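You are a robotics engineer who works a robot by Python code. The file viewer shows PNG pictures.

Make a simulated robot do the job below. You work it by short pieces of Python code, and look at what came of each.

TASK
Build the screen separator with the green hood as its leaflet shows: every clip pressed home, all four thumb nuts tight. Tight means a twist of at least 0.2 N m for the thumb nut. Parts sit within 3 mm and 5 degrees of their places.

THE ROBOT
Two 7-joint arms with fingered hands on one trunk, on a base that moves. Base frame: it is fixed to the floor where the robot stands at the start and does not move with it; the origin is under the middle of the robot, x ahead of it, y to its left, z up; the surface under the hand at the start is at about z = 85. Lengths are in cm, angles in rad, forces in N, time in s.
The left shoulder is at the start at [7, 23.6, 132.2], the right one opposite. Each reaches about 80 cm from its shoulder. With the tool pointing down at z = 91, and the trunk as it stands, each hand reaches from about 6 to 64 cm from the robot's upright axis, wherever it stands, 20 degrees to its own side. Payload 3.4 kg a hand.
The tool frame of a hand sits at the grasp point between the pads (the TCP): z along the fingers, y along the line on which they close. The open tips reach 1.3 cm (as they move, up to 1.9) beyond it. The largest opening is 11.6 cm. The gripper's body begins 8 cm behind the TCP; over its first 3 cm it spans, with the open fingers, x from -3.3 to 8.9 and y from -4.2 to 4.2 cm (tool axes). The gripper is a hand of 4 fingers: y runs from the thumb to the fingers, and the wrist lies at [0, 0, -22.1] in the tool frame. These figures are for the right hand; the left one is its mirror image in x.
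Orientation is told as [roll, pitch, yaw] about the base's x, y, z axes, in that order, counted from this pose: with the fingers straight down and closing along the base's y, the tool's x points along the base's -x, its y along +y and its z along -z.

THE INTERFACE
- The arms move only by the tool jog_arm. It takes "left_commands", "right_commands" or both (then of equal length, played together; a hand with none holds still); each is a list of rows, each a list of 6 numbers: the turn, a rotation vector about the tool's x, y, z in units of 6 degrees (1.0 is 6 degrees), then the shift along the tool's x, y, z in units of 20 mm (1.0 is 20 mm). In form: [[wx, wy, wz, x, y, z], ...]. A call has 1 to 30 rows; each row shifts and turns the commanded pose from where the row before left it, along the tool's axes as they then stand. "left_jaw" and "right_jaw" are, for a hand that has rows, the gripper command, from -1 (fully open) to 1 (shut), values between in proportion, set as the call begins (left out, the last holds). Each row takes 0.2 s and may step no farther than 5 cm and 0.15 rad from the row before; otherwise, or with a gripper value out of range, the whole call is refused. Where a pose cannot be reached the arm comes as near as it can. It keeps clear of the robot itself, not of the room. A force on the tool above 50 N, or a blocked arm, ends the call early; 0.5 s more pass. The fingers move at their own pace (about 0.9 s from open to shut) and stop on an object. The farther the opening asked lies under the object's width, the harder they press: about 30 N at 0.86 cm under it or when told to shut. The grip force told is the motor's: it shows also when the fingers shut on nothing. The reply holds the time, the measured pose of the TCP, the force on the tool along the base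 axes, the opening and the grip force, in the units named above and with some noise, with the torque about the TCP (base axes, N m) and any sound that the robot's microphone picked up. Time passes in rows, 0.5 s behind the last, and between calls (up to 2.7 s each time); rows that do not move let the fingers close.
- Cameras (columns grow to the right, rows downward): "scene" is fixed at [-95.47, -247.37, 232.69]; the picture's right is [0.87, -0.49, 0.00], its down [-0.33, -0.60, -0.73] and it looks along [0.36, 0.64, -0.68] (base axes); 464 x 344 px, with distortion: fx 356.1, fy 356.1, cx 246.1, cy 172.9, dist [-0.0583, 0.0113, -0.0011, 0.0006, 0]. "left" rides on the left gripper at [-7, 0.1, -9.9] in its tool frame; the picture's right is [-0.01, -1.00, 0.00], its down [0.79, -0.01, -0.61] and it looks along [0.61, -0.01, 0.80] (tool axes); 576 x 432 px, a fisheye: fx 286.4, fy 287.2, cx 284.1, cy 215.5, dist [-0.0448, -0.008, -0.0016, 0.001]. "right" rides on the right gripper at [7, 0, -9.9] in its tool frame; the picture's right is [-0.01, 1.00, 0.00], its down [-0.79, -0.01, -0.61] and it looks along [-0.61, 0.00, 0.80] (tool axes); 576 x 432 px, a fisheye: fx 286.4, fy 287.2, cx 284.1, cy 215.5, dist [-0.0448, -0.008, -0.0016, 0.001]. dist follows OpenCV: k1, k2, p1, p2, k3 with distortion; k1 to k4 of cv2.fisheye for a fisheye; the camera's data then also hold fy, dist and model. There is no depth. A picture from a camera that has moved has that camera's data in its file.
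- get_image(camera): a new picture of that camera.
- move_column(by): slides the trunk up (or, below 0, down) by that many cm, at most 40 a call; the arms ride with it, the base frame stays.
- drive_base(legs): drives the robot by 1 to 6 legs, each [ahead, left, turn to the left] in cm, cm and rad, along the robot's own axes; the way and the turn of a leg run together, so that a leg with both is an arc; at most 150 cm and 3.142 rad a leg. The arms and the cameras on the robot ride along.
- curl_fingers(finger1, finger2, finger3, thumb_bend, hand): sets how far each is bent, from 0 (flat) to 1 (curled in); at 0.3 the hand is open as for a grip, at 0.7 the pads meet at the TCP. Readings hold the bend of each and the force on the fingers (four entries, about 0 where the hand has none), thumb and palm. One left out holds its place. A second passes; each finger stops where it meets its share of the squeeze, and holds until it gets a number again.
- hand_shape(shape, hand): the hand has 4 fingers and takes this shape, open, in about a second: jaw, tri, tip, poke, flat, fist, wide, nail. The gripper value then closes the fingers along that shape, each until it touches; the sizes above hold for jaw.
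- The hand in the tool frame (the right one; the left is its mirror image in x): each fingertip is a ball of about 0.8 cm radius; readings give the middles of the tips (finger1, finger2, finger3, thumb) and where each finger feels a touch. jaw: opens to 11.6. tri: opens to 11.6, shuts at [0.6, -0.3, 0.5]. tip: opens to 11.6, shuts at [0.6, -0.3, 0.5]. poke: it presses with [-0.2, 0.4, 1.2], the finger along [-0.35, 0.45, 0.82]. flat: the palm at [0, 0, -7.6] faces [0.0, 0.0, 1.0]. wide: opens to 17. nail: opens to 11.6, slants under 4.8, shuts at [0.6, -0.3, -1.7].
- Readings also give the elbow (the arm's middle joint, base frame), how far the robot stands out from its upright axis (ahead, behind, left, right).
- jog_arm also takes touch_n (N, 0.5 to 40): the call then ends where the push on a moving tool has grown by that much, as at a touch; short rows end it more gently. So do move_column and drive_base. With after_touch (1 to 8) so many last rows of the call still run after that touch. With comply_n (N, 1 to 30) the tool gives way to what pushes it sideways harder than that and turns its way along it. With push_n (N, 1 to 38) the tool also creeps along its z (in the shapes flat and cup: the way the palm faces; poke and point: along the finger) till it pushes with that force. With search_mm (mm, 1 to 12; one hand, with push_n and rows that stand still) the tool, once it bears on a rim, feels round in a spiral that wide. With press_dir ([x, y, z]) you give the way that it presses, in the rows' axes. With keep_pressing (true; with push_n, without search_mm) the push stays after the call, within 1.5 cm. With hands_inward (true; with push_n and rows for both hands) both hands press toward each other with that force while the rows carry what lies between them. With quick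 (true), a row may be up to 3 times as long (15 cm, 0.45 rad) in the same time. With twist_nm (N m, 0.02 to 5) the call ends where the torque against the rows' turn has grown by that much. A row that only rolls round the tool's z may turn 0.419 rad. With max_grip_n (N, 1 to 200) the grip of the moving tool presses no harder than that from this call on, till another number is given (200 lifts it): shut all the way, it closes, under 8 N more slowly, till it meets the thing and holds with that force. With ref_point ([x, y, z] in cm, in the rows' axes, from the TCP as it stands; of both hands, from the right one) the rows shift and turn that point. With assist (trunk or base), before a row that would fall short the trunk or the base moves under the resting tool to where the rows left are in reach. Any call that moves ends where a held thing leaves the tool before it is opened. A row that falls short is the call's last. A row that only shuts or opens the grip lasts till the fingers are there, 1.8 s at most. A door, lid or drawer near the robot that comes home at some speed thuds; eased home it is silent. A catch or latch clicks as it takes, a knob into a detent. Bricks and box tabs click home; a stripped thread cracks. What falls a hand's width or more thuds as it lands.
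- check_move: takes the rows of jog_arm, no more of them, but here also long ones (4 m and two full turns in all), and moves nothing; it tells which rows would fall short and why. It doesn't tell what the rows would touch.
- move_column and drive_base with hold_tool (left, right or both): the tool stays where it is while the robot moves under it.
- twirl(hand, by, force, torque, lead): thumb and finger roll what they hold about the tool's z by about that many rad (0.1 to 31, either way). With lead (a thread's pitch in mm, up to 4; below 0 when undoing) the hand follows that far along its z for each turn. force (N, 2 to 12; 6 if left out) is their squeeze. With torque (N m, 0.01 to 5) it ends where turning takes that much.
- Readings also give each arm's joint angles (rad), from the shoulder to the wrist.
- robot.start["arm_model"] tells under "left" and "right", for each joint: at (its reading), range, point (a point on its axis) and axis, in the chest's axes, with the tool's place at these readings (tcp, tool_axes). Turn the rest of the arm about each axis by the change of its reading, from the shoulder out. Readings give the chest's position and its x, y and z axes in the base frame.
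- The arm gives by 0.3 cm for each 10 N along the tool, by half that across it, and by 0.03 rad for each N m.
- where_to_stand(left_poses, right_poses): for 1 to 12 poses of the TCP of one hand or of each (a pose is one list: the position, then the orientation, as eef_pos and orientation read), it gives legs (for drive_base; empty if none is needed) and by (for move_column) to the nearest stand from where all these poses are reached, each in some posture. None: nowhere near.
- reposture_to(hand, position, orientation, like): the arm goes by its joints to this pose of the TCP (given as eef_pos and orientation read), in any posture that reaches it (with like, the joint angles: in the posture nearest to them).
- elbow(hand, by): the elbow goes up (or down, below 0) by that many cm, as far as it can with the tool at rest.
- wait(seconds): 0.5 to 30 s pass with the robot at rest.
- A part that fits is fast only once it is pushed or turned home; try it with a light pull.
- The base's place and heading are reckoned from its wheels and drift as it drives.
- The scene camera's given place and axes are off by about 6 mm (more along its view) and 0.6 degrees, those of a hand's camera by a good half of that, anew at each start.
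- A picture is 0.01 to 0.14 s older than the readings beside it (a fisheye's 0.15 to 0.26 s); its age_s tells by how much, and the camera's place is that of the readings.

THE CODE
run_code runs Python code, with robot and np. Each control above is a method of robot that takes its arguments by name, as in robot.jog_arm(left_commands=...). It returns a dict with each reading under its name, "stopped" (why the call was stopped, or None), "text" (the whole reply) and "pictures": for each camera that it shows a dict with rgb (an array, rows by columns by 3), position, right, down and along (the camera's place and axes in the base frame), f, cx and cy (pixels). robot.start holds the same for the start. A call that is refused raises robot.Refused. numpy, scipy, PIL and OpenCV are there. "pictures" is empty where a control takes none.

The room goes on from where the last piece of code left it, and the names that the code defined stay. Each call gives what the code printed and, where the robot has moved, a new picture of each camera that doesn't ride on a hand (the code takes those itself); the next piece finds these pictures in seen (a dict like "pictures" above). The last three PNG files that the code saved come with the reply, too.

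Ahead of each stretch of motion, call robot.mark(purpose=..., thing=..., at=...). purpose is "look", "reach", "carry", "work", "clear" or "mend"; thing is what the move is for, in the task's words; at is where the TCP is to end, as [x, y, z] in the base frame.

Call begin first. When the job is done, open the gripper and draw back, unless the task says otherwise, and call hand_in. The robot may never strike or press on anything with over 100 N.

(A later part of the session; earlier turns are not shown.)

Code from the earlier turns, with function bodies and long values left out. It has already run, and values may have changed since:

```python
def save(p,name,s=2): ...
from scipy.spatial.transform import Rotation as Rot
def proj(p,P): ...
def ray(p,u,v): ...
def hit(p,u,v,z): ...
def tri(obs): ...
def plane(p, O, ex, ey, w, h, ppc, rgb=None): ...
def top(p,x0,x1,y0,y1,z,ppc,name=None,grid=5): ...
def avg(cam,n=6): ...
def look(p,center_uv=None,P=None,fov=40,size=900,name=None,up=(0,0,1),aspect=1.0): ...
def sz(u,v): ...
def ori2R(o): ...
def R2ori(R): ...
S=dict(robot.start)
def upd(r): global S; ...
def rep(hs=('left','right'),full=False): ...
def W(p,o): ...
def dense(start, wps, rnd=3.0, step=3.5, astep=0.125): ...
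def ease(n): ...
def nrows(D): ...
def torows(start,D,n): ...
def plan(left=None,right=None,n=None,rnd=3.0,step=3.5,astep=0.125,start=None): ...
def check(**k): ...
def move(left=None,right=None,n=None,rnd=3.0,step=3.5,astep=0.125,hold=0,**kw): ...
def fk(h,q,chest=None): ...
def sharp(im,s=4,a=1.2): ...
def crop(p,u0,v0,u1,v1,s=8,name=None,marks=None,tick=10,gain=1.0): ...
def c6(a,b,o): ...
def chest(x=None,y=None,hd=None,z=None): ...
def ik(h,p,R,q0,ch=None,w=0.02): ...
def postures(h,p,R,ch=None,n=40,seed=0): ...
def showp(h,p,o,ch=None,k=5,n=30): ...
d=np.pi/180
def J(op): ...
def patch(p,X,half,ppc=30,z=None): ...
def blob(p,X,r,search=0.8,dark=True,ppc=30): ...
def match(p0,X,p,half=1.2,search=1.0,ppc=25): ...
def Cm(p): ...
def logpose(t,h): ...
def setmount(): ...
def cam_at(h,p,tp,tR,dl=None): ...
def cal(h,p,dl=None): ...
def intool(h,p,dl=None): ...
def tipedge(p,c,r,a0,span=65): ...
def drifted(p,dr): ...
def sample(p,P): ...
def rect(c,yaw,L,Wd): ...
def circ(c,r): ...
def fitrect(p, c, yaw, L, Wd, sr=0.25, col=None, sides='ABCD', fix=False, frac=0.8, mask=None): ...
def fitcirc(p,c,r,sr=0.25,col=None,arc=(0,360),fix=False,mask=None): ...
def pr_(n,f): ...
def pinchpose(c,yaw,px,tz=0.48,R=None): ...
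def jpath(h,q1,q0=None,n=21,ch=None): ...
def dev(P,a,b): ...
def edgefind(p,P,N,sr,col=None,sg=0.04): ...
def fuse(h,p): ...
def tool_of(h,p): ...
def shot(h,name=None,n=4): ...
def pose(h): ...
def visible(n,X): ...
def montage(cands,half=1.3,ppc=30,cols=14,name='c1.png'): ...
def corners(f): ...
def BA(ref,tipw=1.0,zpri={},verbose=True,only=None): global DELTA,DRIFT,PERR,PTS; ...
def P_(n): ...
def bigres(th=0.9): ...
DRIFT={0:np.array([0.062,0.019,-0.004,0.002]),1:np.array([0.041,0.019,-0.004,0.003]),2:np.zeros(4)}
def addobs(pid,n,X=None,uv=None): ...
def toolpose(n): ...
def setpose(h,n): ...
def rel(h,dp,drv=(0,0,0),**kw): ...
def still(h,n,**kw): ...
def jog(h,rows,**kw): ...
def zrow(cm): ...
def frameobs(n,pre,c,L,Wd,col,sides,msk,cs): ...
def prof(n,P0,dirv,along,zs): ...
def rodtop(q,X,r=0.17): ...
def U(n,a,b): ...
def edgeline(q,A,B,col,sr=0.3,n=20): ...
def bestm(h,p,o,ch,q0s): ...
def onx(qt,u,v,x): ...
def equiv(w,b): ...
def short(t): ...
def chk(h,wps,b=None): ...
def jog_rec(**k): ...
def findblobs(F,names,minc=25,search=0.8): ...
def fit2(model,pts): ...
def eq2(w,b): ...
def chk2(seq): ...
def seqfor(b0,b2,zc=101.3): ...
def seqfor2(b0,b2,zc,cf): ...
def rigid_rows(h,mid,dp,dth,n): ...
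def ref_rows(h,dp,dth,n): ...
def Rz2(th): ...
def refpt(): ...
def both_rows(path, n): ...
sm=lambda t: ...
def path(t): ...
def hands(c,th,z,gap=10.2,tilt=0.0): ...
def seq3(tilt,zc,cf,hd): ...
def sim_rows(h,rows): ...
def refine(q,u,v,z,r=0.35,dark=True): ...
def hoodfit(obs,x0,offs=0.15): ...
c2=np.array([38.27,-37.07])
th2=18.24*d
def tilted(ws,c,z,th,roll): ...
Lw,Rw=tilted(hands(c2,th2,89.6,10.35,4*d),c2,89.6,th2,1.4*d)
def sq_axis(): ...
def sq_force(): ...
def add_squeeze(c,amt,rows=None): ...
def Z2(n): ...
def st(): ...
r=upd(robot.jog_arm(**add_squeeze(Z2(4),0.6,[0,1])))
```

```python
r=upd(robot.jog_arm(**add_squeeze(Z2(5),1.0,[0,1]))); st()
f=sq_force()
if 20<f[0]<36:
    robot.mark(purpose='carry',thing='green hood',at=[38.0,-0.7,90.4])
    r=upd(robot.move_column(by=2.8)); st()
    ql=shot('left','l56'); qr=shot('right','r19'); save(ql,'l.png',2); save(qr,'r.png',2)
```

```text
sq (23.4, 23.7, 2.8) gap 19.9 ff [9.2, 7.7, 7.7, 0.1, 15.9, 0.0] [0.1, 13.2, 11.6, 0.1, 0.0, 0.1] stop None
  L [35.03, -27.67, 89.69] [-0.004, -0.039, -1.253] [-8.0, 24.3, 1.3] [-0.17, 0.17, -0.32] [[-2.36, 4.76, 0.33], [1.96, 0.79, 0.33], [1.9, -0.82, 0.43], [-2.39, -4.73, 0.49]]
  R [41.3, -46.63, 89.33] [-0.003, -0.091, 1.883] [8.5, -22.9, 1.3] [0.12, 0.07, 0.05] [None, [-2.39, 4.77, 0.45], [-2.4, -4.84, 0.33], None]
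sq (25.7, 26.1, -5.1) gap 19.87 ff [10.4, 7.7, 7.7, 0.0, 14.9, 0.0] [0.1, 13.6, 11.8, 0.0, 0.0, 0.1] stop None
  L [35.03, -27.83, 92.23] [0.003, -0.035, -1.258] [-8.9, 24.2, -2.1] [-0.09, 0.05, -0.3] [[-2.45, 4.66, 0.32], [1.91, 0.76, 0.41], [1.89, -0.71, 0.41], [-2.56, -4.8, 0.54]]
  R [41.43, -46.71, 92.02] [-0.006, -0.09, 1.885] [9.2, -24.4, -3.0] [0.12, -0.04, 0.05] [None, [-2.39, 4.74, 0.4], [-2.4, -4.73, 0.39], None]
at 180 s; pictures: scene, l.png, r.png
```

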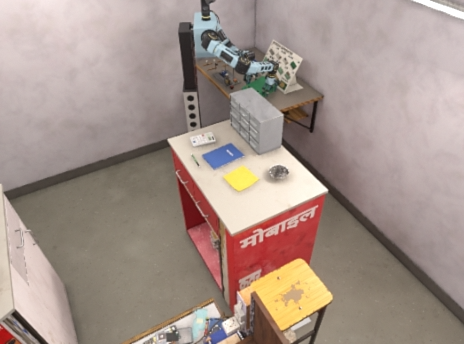

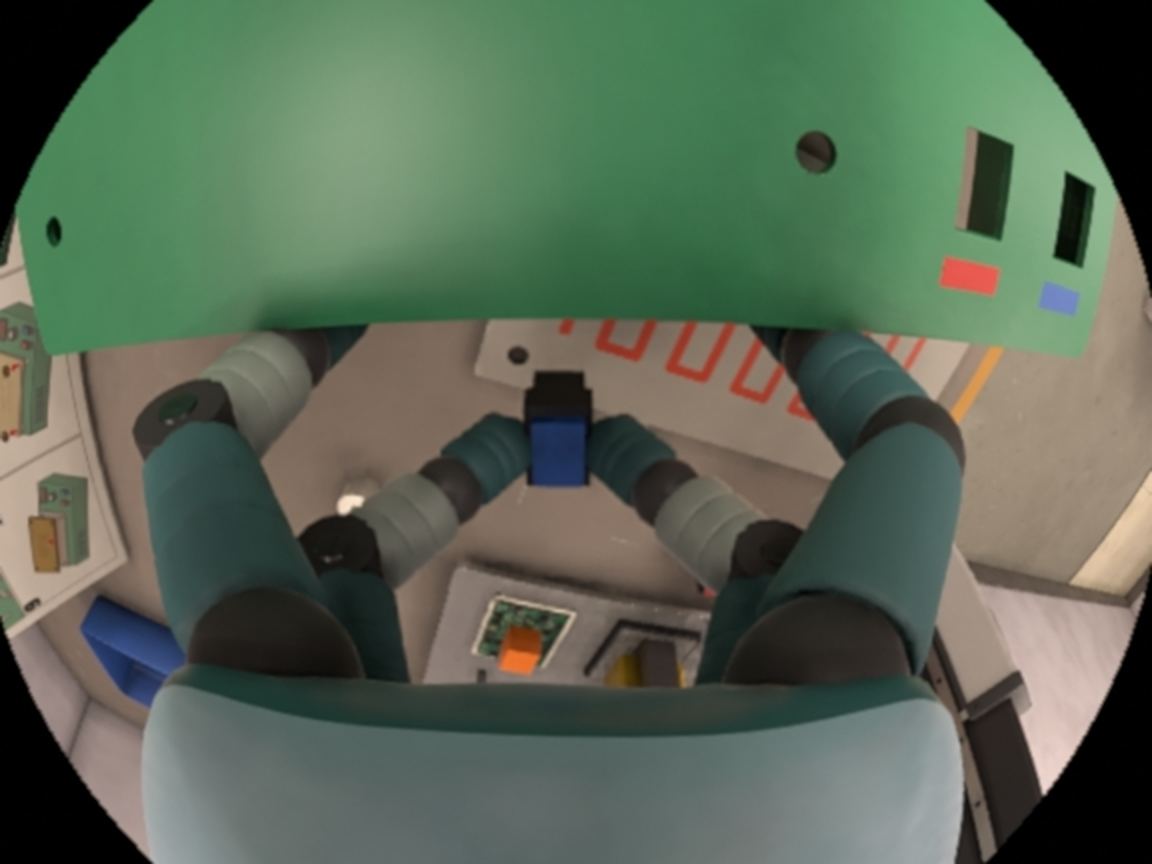

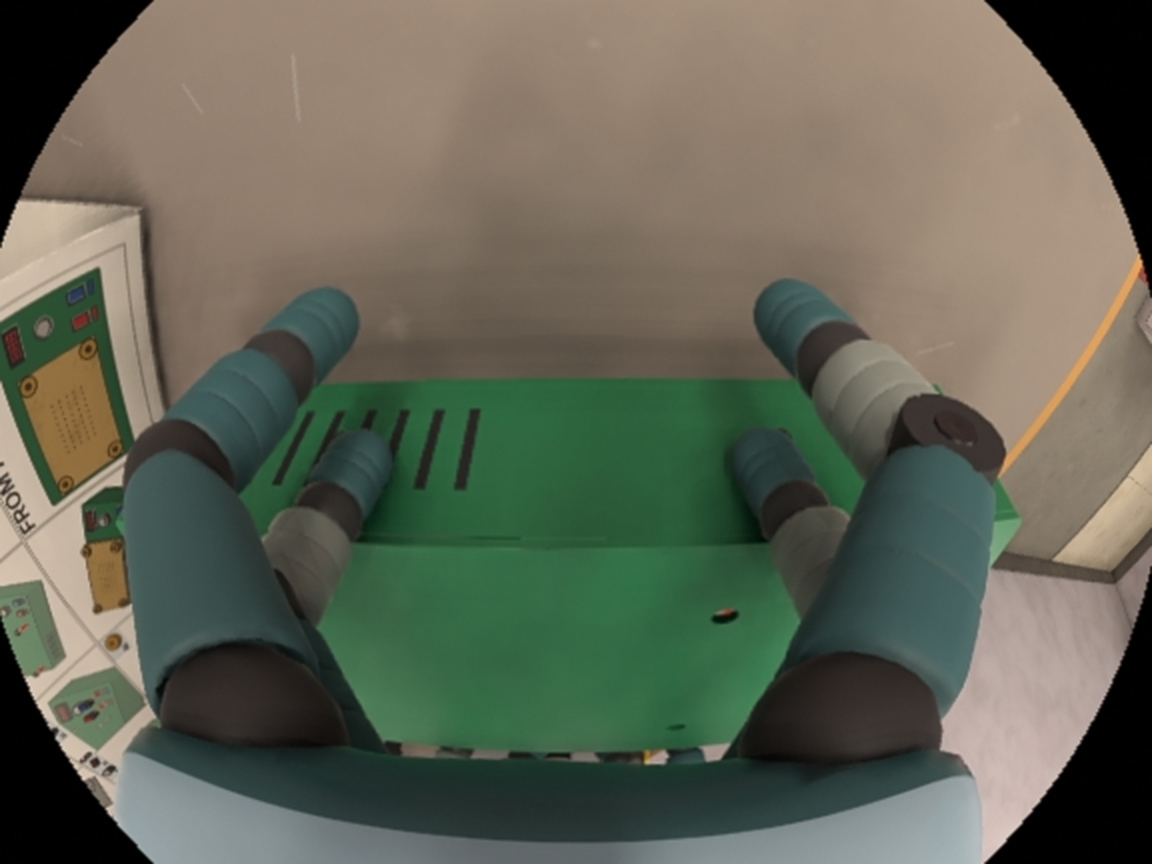

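```python
u=sq_axis(); CMD={}
for h,n,s in (('left','l55',-1),('right','r18',1)):
    p,R=toolpose(n); CMD[h]=(p+s*1.25*u+[0,0,2.8],R)
print([CMD[h][0].round(2) for h in CMD],np.linalg.norm(CMD['left'][0]-CMD['right'][0]))
def seg(dp,rv,n,sq=0.0,hold=0,go=True,lin=0.5,about=None,**kw):
    dp=np.array(dp,float); rv=np.array(rv,float); m0=(CMD['left'][0]+CMD['right'][0])/2; o=m0 if about is None else np.array(about,float)
    u=CMD['left'][0]-CMD['right'][0]; u/=np.linalg.norm(u); c={}; new={}
    for h,sg in (('left',-1),('right',1)):
        p0,R0=CMD[h]; p,R=p0,R0; rows=[]
        for i in range(1,n+1):
            t=i/n; s=lin*t+(1-lin)*sm(t); Q=Rot.from_rotvec(rv*s).as_matrix()
            p1=o+dp*s+Q@(p0+sg*u*sq/2*s-o); R1=Q@R0
            rows.append([float(x) for x in np.r_[Rot.from_matrix(R.T@R1).as_rotvec()/np.radians(6),R.T@(p1-p)/2]]); p,R=p1,R1
        c[h+'_commands']=rows+[[0.]*6]*hold; new[h]=(p,R)
    if not go: return robot.check_move(**c)['text'].split('\nleft fing')[0]
    global r
    r=upd(robot.jog_arm(**c,**kw)); CMD.update(new); st(); return r
def midnow(): return (pose('left')[0]+pose('right')[0])/2
me=S['robot x, y, heading']; HD=0.05
cf=equiv((np.array([29.8,-0.8,0]),np.eye(3)),[me[0],me[1],HD])[0]; m=midnow(); DP=cf-m; DP[2]=0; DTH=90*d-HD+me[2]-th2
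print(m,cf,DTH/d)
print(seg(DP*0.5,[0,0,DTH*0.5],20,go=False))
seg(DP*0.2,np.array([0,0,DTH*0.2])-1.2*d*np.array([np.cos(th2),np.sin(th2),0]),10)
ql=shot('left','l57'); qr=shot('right','r20'); save(ql,'l.png',2); save(qr,'r.png',2)
```

```text
[array([ 35.41, -28.43,  92.53]), array([ 41.16, -45.61,  92.01])] 18.125716011490713
[ 38.15880746 -37.27487884  92.12137757] [ 29.85149486 -13.65403924   0.        ] 43.68506803858966
every row is in reach
sq (24.1, 24.3, -4.4) gap 19.91 ff [10.5, 7.7, 7.7, 0.0, 13.7, 0.0] [0.0, 12.9, 11.6, 0.0, 0.0, 0.0] stop None
  L [32.21, -23.66, 92.14] [0.001, -0.058, -1.115] [-11.9, 20.9, -3.0] [-0.06, 0.04, -0.21] [[-2.34, 4.76, 0.3], [1.96, 0.73, 0.39], [1.93, -0.78, 0.39], [-2.5, -4.92, 0.65]]
  R [41.2, -41.37, 92.22] [-0.002, -0.068, 2.034] [11.7, -21.3, -1.4] [0.09, -0.01, -0.01] [None, [-2.39, 4.87, 0.38], [-2.43, -4.75, 0.37], None]
at 182 s; pictures: scene, l.png, r.png
```

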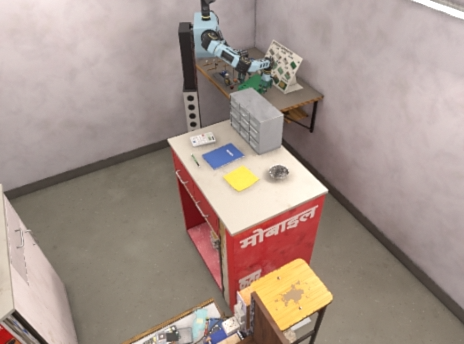

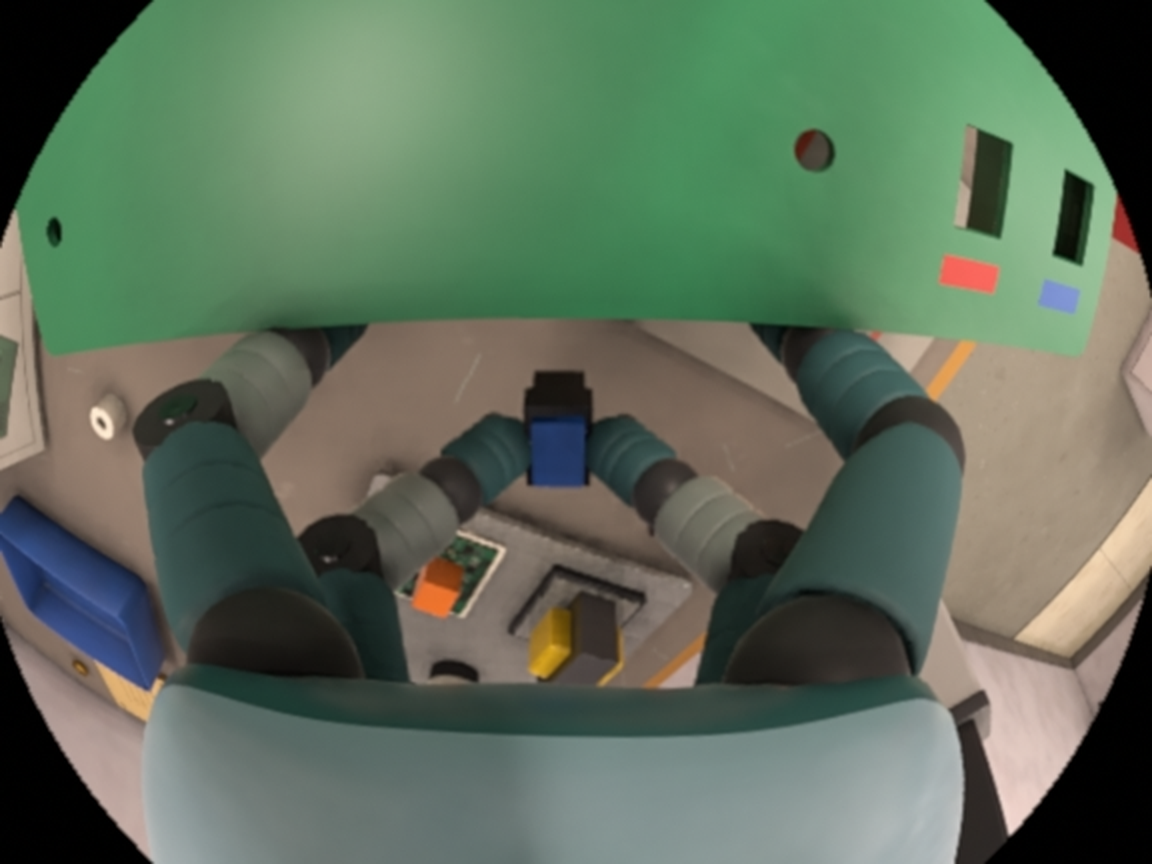

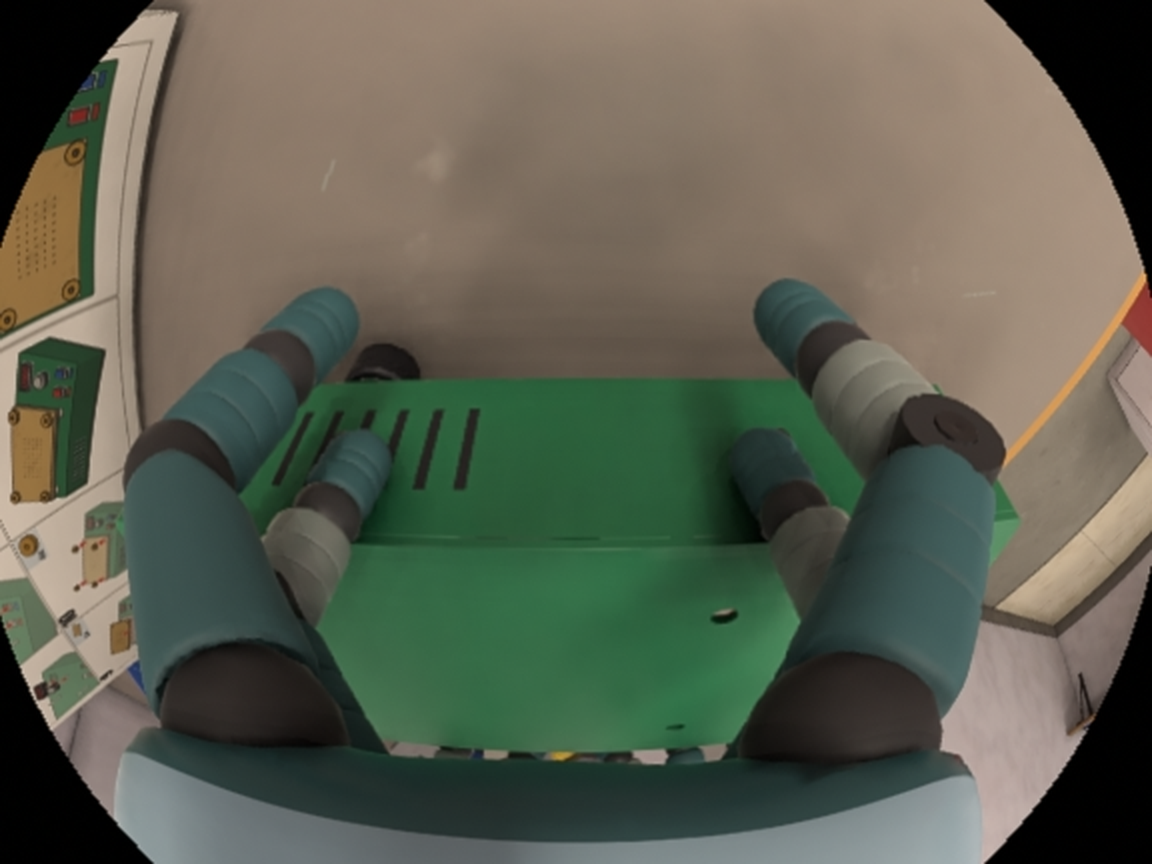

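```python
seg(DP*0.27,[0,0,DTH*0.27],13,sq=0.2)
if 20<sq_force()[0]<36 and not r['stopped']:
    up=min(9.3,S['trunk travel left (down, up)'][1]-0.1); print(up)
    r=upd(robot.move_column(by=up)); st()
    for h in CMD: CMD[h]=(CMD[h][0]+[0,0,up],CMD[h][1])
ql=shot('left','l58'); qr=shot('right','r21'); save(ql,'l.png',2); save(qr,'r.png',2)
print(seg(DP*0.53,[0,0,DTH*0.53],24,go=False))
```

```text
sq (27.1, 27.2, -3.8) gap 19.86 ff [10.6, 7.7, 7.7, 0.0, 16.2, 0.1] [0.0, 14.6, 12.4, 0.1, 0.0, 0.0] stop None
  L [28.13, -18.1, 92.31] [0.007, -0.053, -0.911] [-18.7, 19.7, -2.5] [0.01, 0.07, -0.35] [[-2.37, 4.67, 0.32], [1.96, 0.83, 0.38], [1.91, -0.76, 0.42], [-2.49, -4.95, 0.69]]
  R [40.52, -33.79, 92.21] [-0.005, -0.067, 2.237] [18.1, -20.4, -1.3] [0.09, 0.09, 0.11] [None, [-2.39, 4.8, 0.43], [-2.39, -4.76, 0.43], None]
9.3
sq (28.0, 26.7, -4.7) gap 19.86 ff [12.1, 7.6, 7.9, 0.0, 15.5, 0.0] [0.0, 14.1, 13.5, 0.0, 0.0, 0.1] stop None
  L [28.13, -18.24, 101.4] [0.002, -0.057, -0.907] [-18.9, 20.7, -2.5] [0.02, 0.02, -0.23] [[-2.4, 4.69, 0.26], [1.93, 0.8, 0.44], [1.86, -0.82, 0.43], [-2.51, -4.88, 0.62]]
  R [40.48, -33.77, 101.42] [-0.003, -0.069, 2.241] [17.3, -20.4, -2.2] [0.09, 0.08, -0.02] [None, [-2.37, 4.82, 0.34], [-2.47, -4.77, 0.42], None]
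every row is in reach
at 187 s; pictures: scene, l.png, r.png
```

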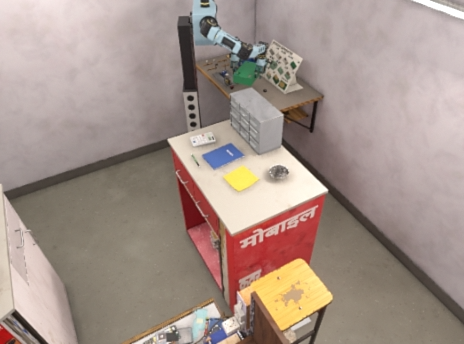

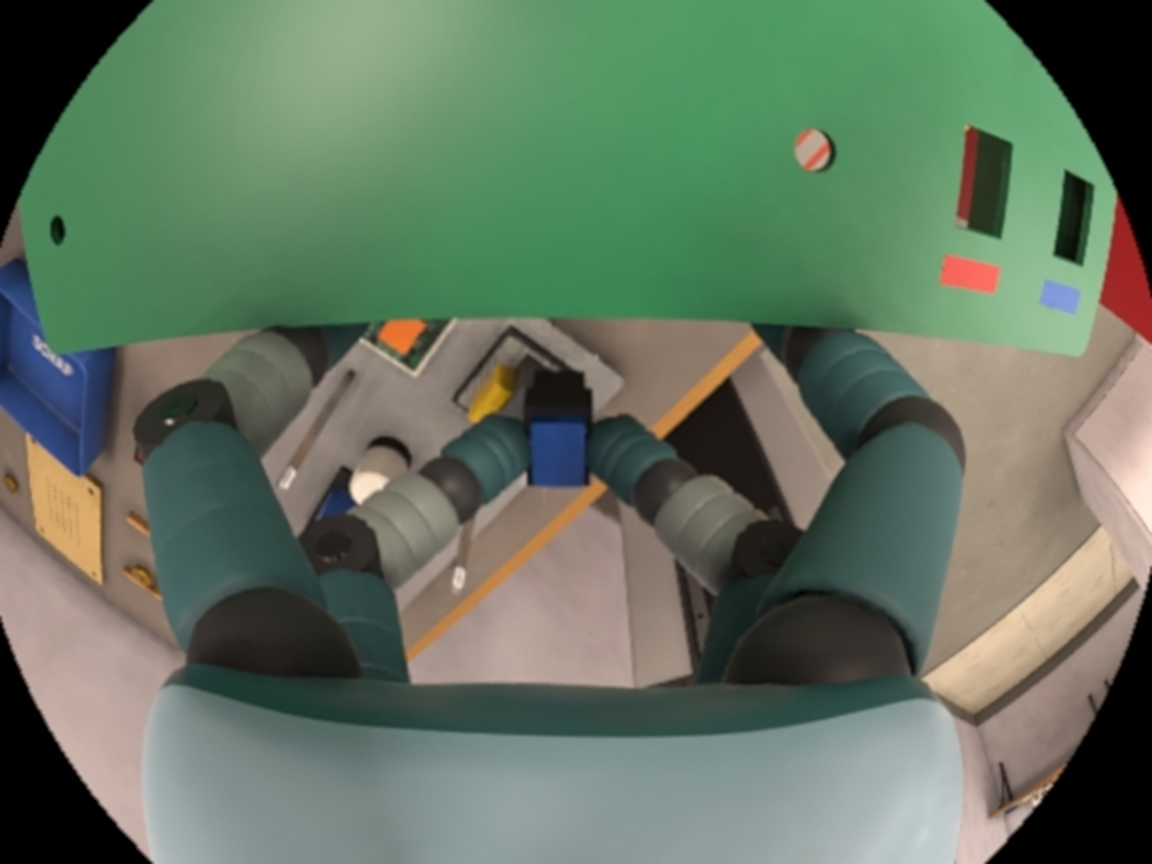

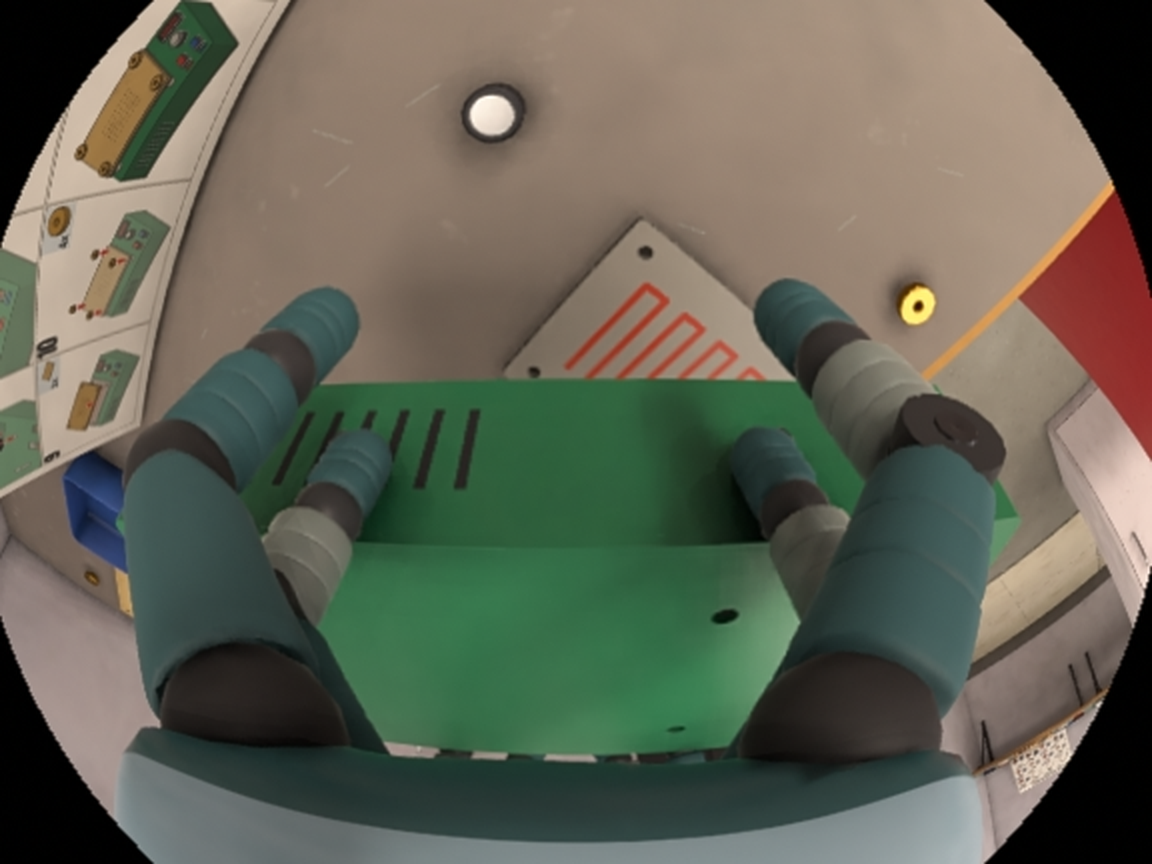

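```python
seg(DP*0.27,[0,0,DTH*0.27],13)
f=sq_force()
if 20<f[0]<36 and not r['stopped']:
    seg(DP*0.26,[0,0,DTH*0.26],13,sq=float(np.clip((27-f[0])/14,-0.4,0.4)))
ql=shot('left','l59'); qr=shot('right','r22'); save(ql,'l.png',2); save(qr,'r.png',2); rep()
```

```text
sq (26.9, 26.5, -4.1) gap 19.94 ff [12.2, 7.7, 7.8, 0.1, 15.1, 0.0] [0.1, 12.8, 14.5, 0.0, 0.0, 0.0] stop None
  L [24.63, -13.13, 101.51] [0.006, -0.056, -0.706] [-22.5, 15.1, -2.7] [0.03, 0.04, -0.23] [[-2.41, 4.65, 0.39], [1.87, 0.84, 0.36], [1.95, -0.83, 0.39], [-2.5, -5.0, 0.56]]
  R [39.81, -25.91, 101.34] [0.002, -0.067, 2.442] [21.4, -15.7, -1.4] [0.11, 0.1, -0.13] [None, [-2.37, 4.8, 0.37], [-2.4, -4.9, 0.4], None]
sq (30.7, 31.0, -4.0) gap 19.86 ff [13.2, 7.7, 7.7, 0.0, 16.8, 0.0] [0.0, 14.8, 15.2, 0.0, 0.0, 0.0] stop None
  L [21.34, -8.65, 101.66] [0.001, -0.053, -0.508] [-27.4, 14.0, -3.2] [0.08, 0.1, -0.25] [[-2.4, 4.74, 0.43], [1.89, 0.75, 0.44], [1.89, -0.84, 0.35], [-2.41, -4.99, 0.67]]
  R [38.67, -18.32, 101.33] [0.006, -0.064, 2.636] [28.3, -12.8, -0.8] [0.04, 0.22, -0.03] [None, [-2.42, 5.14, -1.41], [-2.41, -5.1, -1.47], None]
t 193.2 stopped: None base [4.12, -7.33, -0.44] chest z 143.26 out [46.3, 26.3, 40.5, 30.1]
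left [21.34, -8.65, 101.66] [0.001, -0.053, -0.508] F [-27.4, 14.0, -3.2] M [0.08, 0.1, -0.25] open 8.03 grip 22.9 
   q [-0.244, 0.461, -1.084, 2.372, -0.063, -1.831, 2.628] elb [20.61, 21.97, 118.04] ff [13.2, 7.7, 7.7, 0.0, 16.8, 0.0]
right [38.67, -18.32, 101.33] [0.006, -0.064, 2.636] F [28.3, -12.8, -0.8] M [0.04, 0.22, -0.03] open 8.01 grip 0.1 
   q [1.084, 0.12, -1.67, 1.506, -1.986, 1.405, -0.07] elb [21.65, -42.55, 130.17] ff [0.0, 14.8, 15.2, 0.0, 0.0, 0.0]
  > left_touch: [[-2.4, 4.74, 0.43], [1.89, 0.75, 0.44], [1.89, -0.84, 0.35], [-2.41, -4.99, 0.67]]
  > right_touch: [-, [-2.42, 5.14, -1.41], [-2.41, -5.1, -1.47], -]
  > left joints allow a turn about the tool's z of: [6.283, -1.047]
  > right joints allow a turn about the tool's z of: [3.491, -2.967]
  > stops so far: 3, the hardest at 53 N
at 193 s; pictures: scene, l.png, r.png
```

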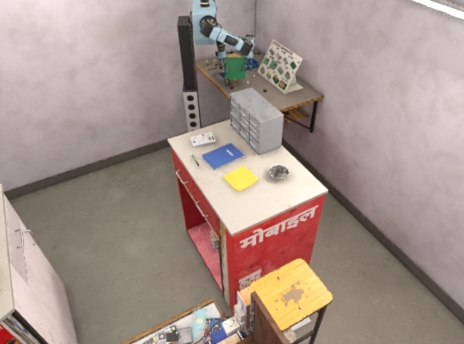

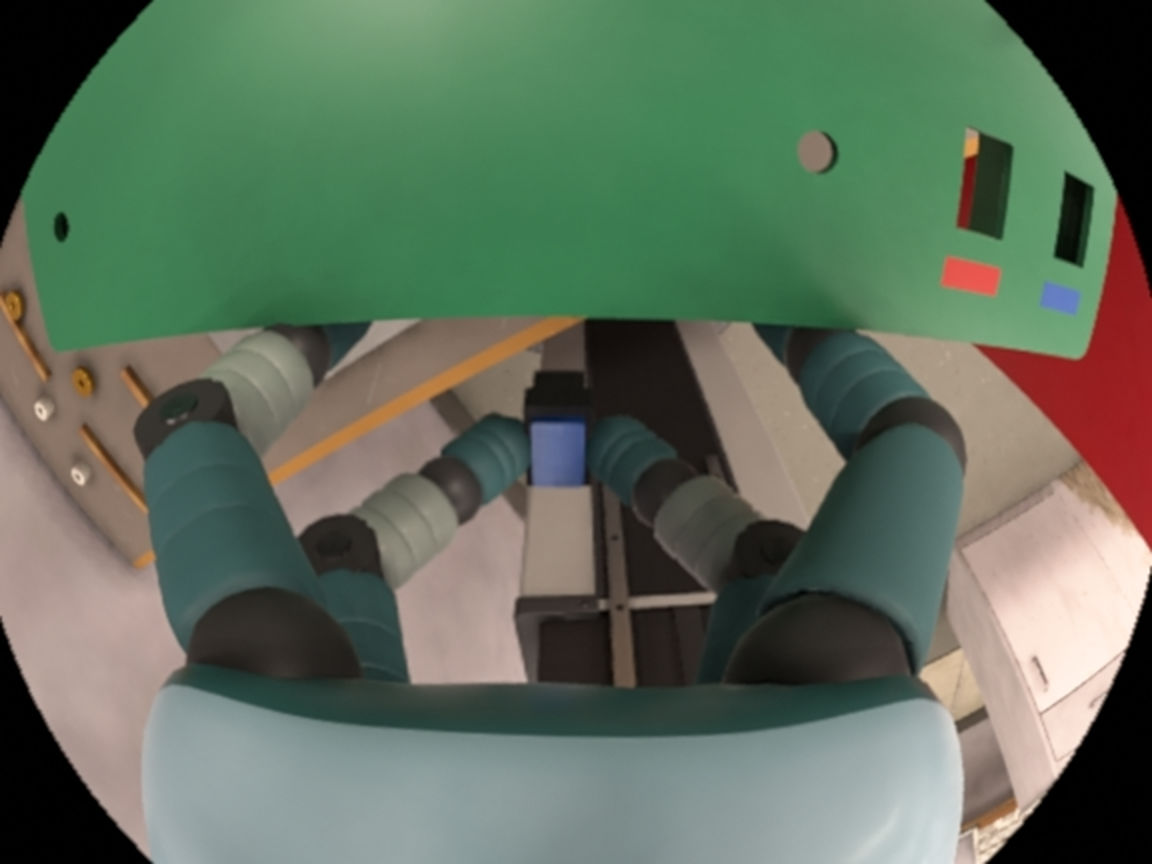

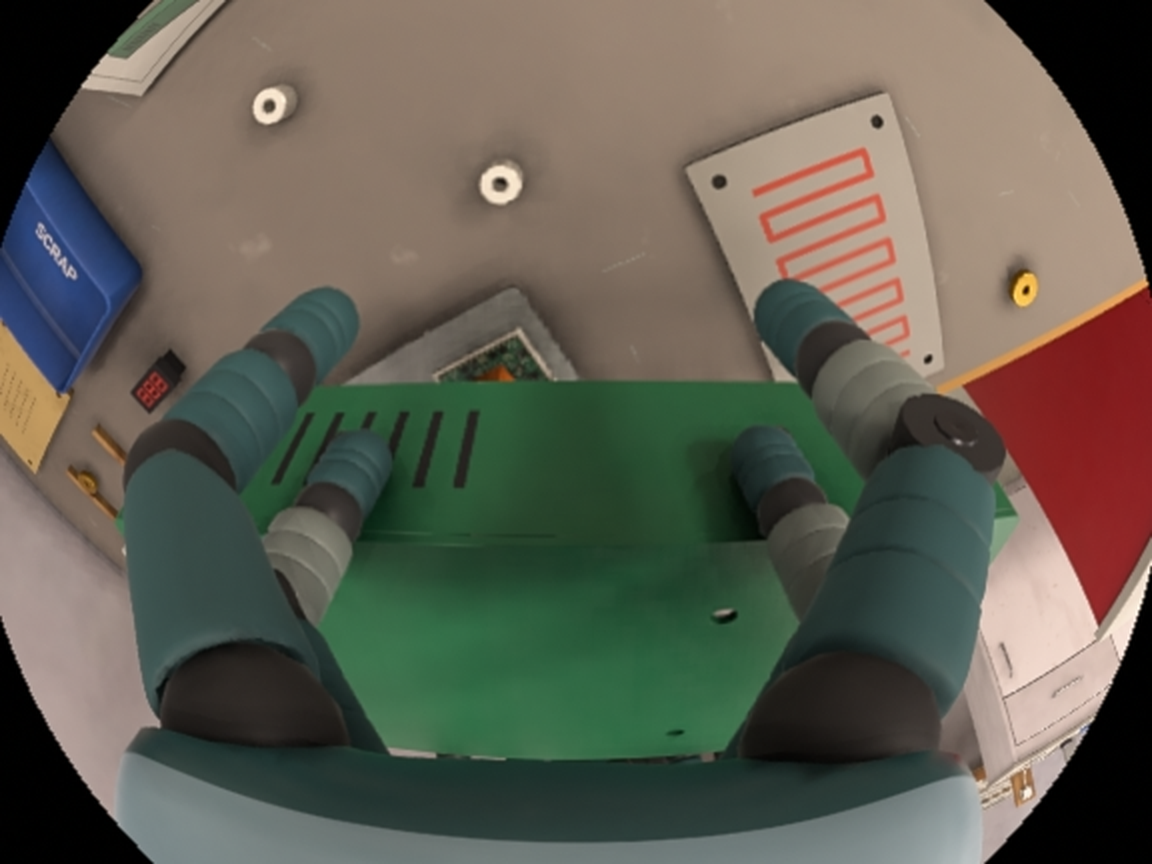

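```python
def wallhit(q,h,u,v):
    p,R=pose(h); n=R[:,0].copy(); n[2]=0; n/=np.linalg.norm(n); c=p+R@[-2.42,0,0.45]
    dr=ray(q,u,v); t=((c-q['position'])@n)/(dr@n); return q['position']+t*dr
zb=[wallhit(qr,'right',u/2,v/2)[2] for u,v in ((400,382),(700,381))]; zt=[wallhit(qr,'right',u/2,v/2)[2] for u,v in ((400,543),(700,543))]
print(np.round(zb,2),np.round(zt,2))
if min(zb)>96.3:
    b_old=list(S['robot x, y, heading'])
    r=upd(robot.drive_base(legs=[[0,0,0.49]])); st(); rep()
    b_new=S['robot x, y, heading']; Q=Rot.from_euler('z',b_new[2]-b_old[2]).as_matrix()
    for h in CMD: CMD[h]=(Q@(CMD[h][0]-[b_old[0],b_old[1],0])+[b_new[0],b_new[1],0],Q@CMD[h][1])
    STAND=6; DRIFT[6]=np.zeros_like(DRIFT[4])
    ql=shot('left','l60'); qr=shot('right','r23'); save(ql,'l.png',2); save(qr,'r.png',2); print(midnow())
```

```text
[97.09 97.24] [103.   103.04]
sq (28.4, 29.6, -4.0) gap 19.88 ff [12.7, 7.7, 7.7, 0.0, 16.7, 0.1] [0.0, 14.2, 15.3, 0.0, 0.0, 0.0] stop None
  L [19.8, -0.03, 101.66] [0.002, -0.055, -0.003] [-28.4, -0.5, -3.5] [0.01, 0.06, -0.28] [[-2.41, 4.72, 0.43], [1.88, 0.77, 0.47], [1.91, -0.77, 0.38], [-2.43, -4.99, 0.69]]
  R [39.66, -0.06, 101.5] [0.001, -0.066, -3.14] [29.6, 1.9, -0.5] [-0.05, 0.15, -0.08] [None, [-2.39, 4.76, 0.37], [-2.48, -5.16, -1.54], None]
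t 195.2 stopped: None base [4.13, -7.31, 0.06] chest z 143.18 out [46.3, 26.3, 40.5, 30.2]
left [19.8, -0.03, 101.66] [0.002, -0.055, -0.003] F [-28.4, -0.5, -3.5] M [0.01, 0.06, -0.28] open 8.03 grip 22.1 
   q [-0.244, 0.461, -1.082, 2.372, -0.063, -1.829, 2.63] elb [4.07, 26.11, 118.01] ff [12.7, 7.7, 7.7, 0.0, 16.7, 0.1]
right [39.66, -0.06, 101.5] [0.001, -0.066, -3.14] F [29.6, 1.9, -0.5] M [-0.05, 0.15, -0.08] open 7.89 grip 0.0 
   q [1.084, 0.122, -1.669, 1.506, -1.984, 1.403, -0.073] elb [36.44, -29.58, 129.97] ff [0.0, 14.2, 15.3, 0.0, 0.0, 0.0]
  > left_touch: [[-2.41, 4.72, 0.43], [1.88, 0.77, 0.47], [1.91, -0.77, 0.38], [-2.43, -4.99, 0.69]]
  > right_touch: [-, [-2.39, 4.76, 0.37], [-2.48, -5.16, -1.54], -]
  > stops so far: 3, the hardest at 53 N
[ 29.72271609  -0.11871159 101.52491859]
at 195 s; pictures: scene, l.png, r.png
```

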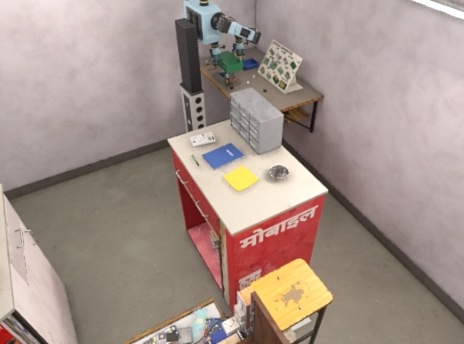

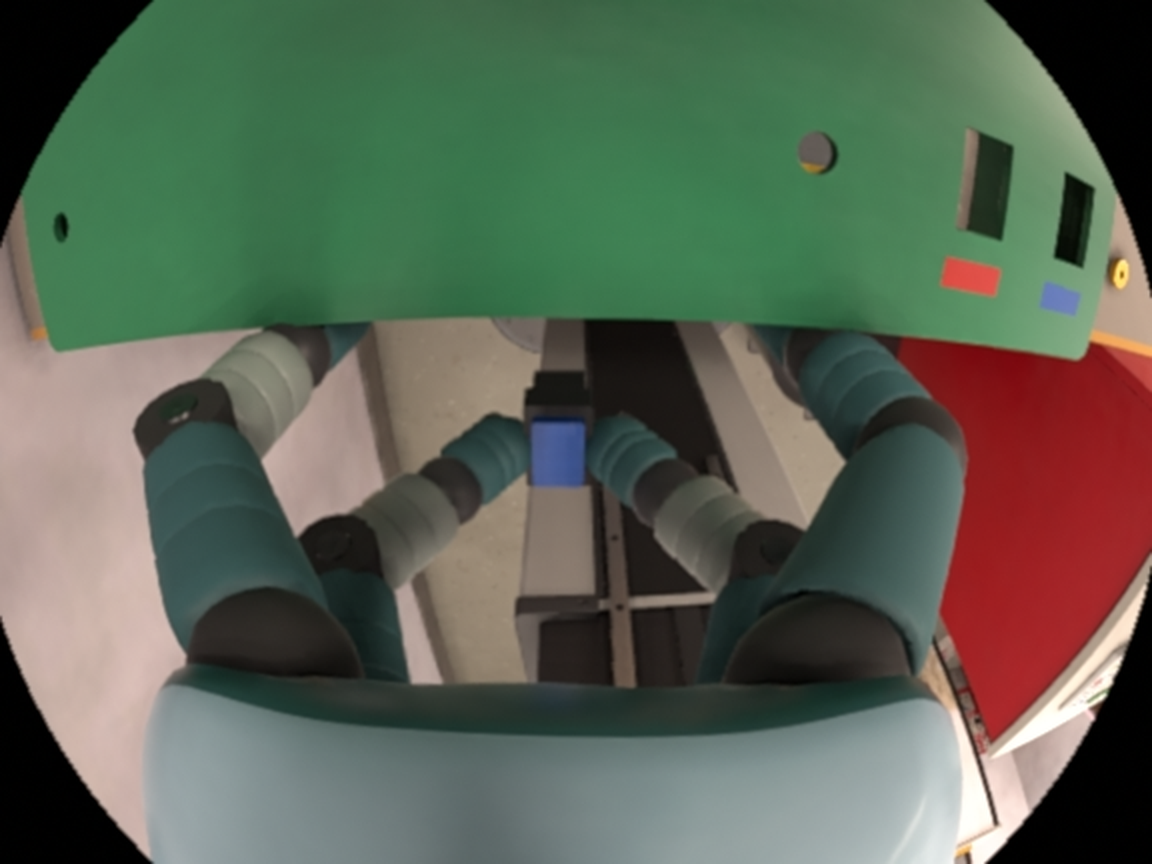

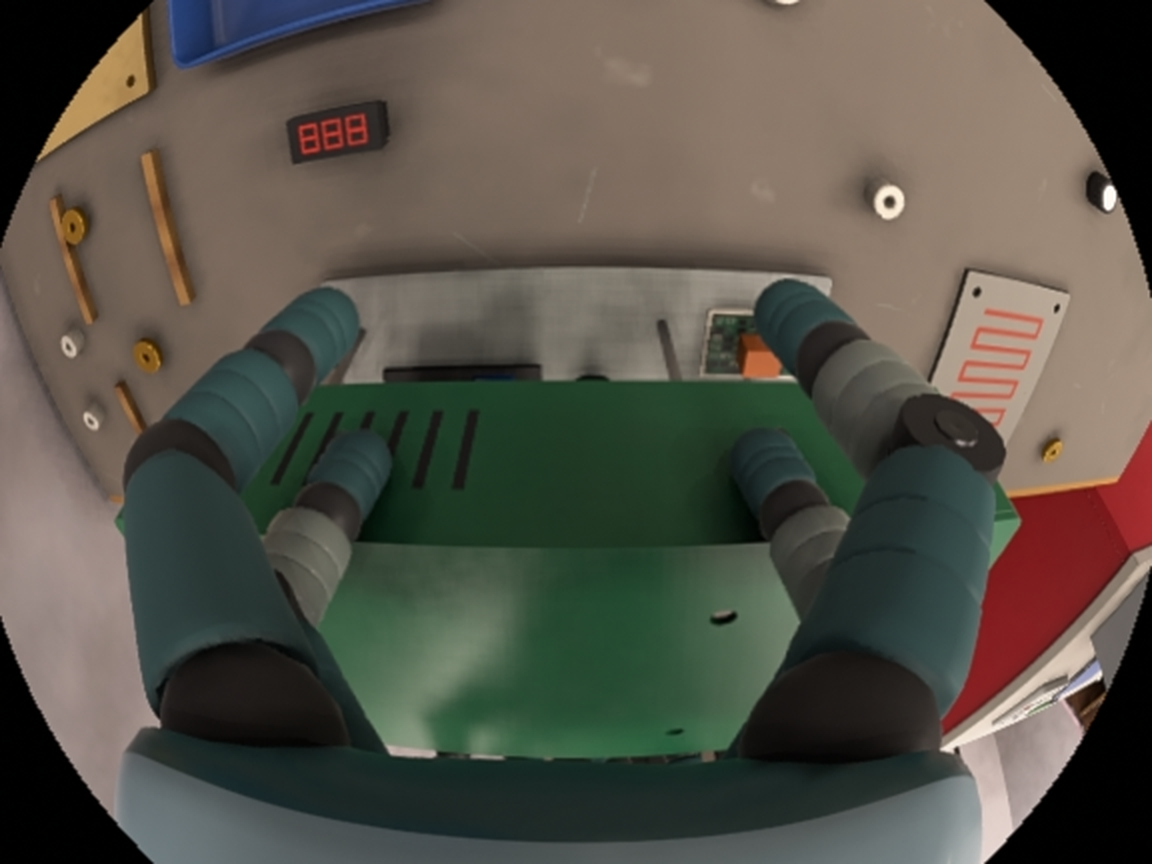

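```python
crop(qr,150,120,430,200,4,'c1.png',gain=1.3)
for n,(u,v,z) in {'A':(661,322,85.95),'C':(363,330,85.95),'corner':(831,277,85.95),'edge1':(400,272,85.95),'edge2':(700,270,85.95)}.items(): print(n,hit(qr,u/2-.25,v/2-.25,z).round(2))
for n,X,rr,ref in (('S1',hit(qr,889/2,201/2,86.2),0.3,(40.27,-15.82)),('H1',hit(qr,976/2,292/2,85.4),0.35,(35.67,-24.42)),('N2',hit(qr,146/2,356/2,85.85),0.3,(31.97,26.99)),('N1',hit(qr,72/2,227/2,85.85),0.3,(42.27,29.99))):
    b=blob(qr,X,rr,0.3); print(n,b.round(2),(b[:2]-ref).round(2))
obs=[(qr,1,refine(qr,723,617,103.0)),(qr,0,refine(qr,674,731,103.0)),(ql,0,refine(ql,817,152,103.1,dark=False) if False else np.array([817.5/2-.25,152/2-.25])),(ql,2,refine(ql,61,226,103.1))]
for q,i,uv in obs: print(i,uv,hit(q,*uv,103.05).round(2))
crop(ql,390,55,430,95,16,'c2.png',gain=1.3); crop(qr,340,290,385,325,16,'c3.png',gain=1.3);
```

```text
A [32.54 -4.87 85.95]
C [32.45 10.41 85.95]
corner [ 35.6  -13.55  85.95]
edge1 [35.62  7.81 85.95]
edge2 [35.48 -6.54 85.95]
S1 [ 40.23 -15.88  86.2 ] [-0.04 -0.06]
H1 [ 35.65 -24.45  85.4 ] [-0.02 -0.03]
N2 [31.86 27.09 85.85] [-0.11  0.1 ]
N1 [42.18 30.14 85.85] [-0.09  0.15]
1 [361.51924796 309.40641478] [ 33.72  -4.42 103.05]
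0 [337.2951264  365.60644349] [ 24.13  -4.55 103.05]
0 [408.5   75.75] [ 25.36  -4.44 103.05]
2 [ 30.1953565  112.81725142] [ 25.34  11.18 103.05]
at 195 s; pictures: c1.png, c2.png, c3.png
```

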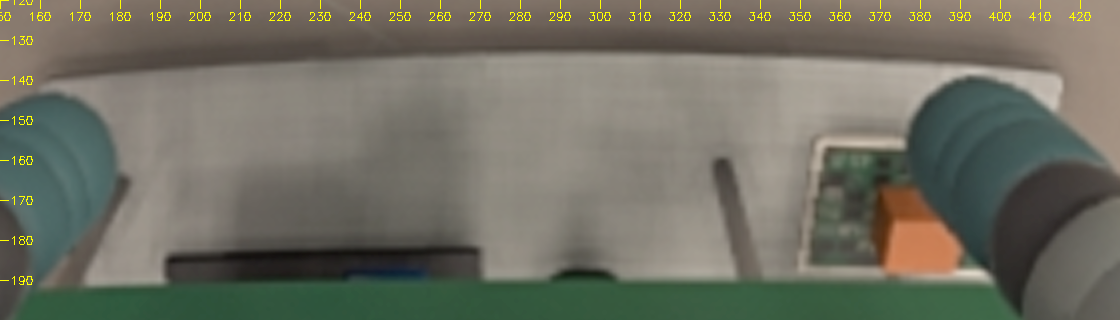

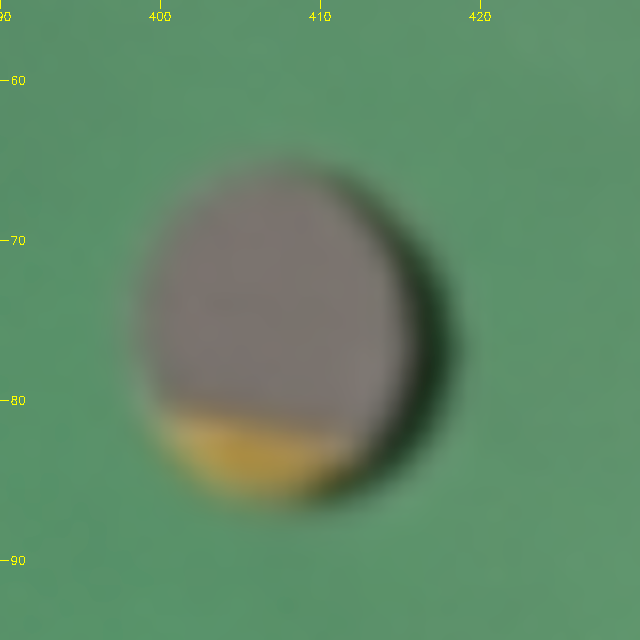

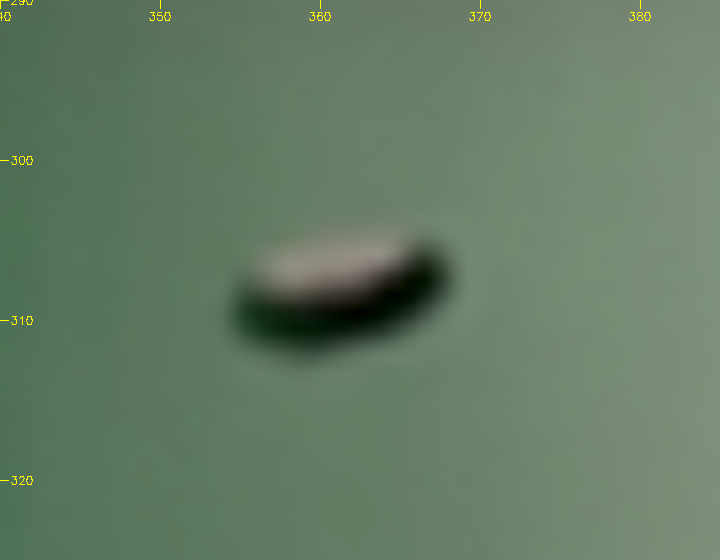

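```python
print(seg([-1.72,-0.45,-6.55],[0,0,0],14,sq=-0.3,go=False))
seg([-1.72,-0.45,-6.55],[0,0,0],14,sq=-0.3,hold=2)
ql=shot('left','l61'); qr=shot('right','r24'); save(ql,'l.png',2); save(qr,'r.png',2); print(midnow())
crop(ql,390,55,430,95,16,'c2.png',gain=1.3);
```

```text
every row is in reach
sq (23.3, 24.1, -4.3) gap 19.94 ff [9.0, 7.7, 7.7, 0.0, 14.4, 0.1] [0.0, 10.7, 12.7, 0.1, 0.0, 0.0] stop None
  L [17.86, -0.53, 95.15] [0.001, -0.055, -0.003] [-23.3, -2.4, -3.3] [0.02, 0.09, -0.36] [[-2.46, 4.71, 0.3], [1.81, 0.83, 0.42], [1.84, -0.79, 0.41], [-2.44, -4.96, 0.67]]
  R [37.91, -0.78, 94.81] [0.001, -0.068, -3.142] [23.5, 3.7, -0.7] [-0.07, 0.17, -0.18] [None, [-2.46, 5.07, -1.52], [-2.47, -5.14, -1.33], None]
[27.92768116 -0.67732485 94.91397467]
at 199 s; pictures: scene, l.png, r.png, c2.png
```

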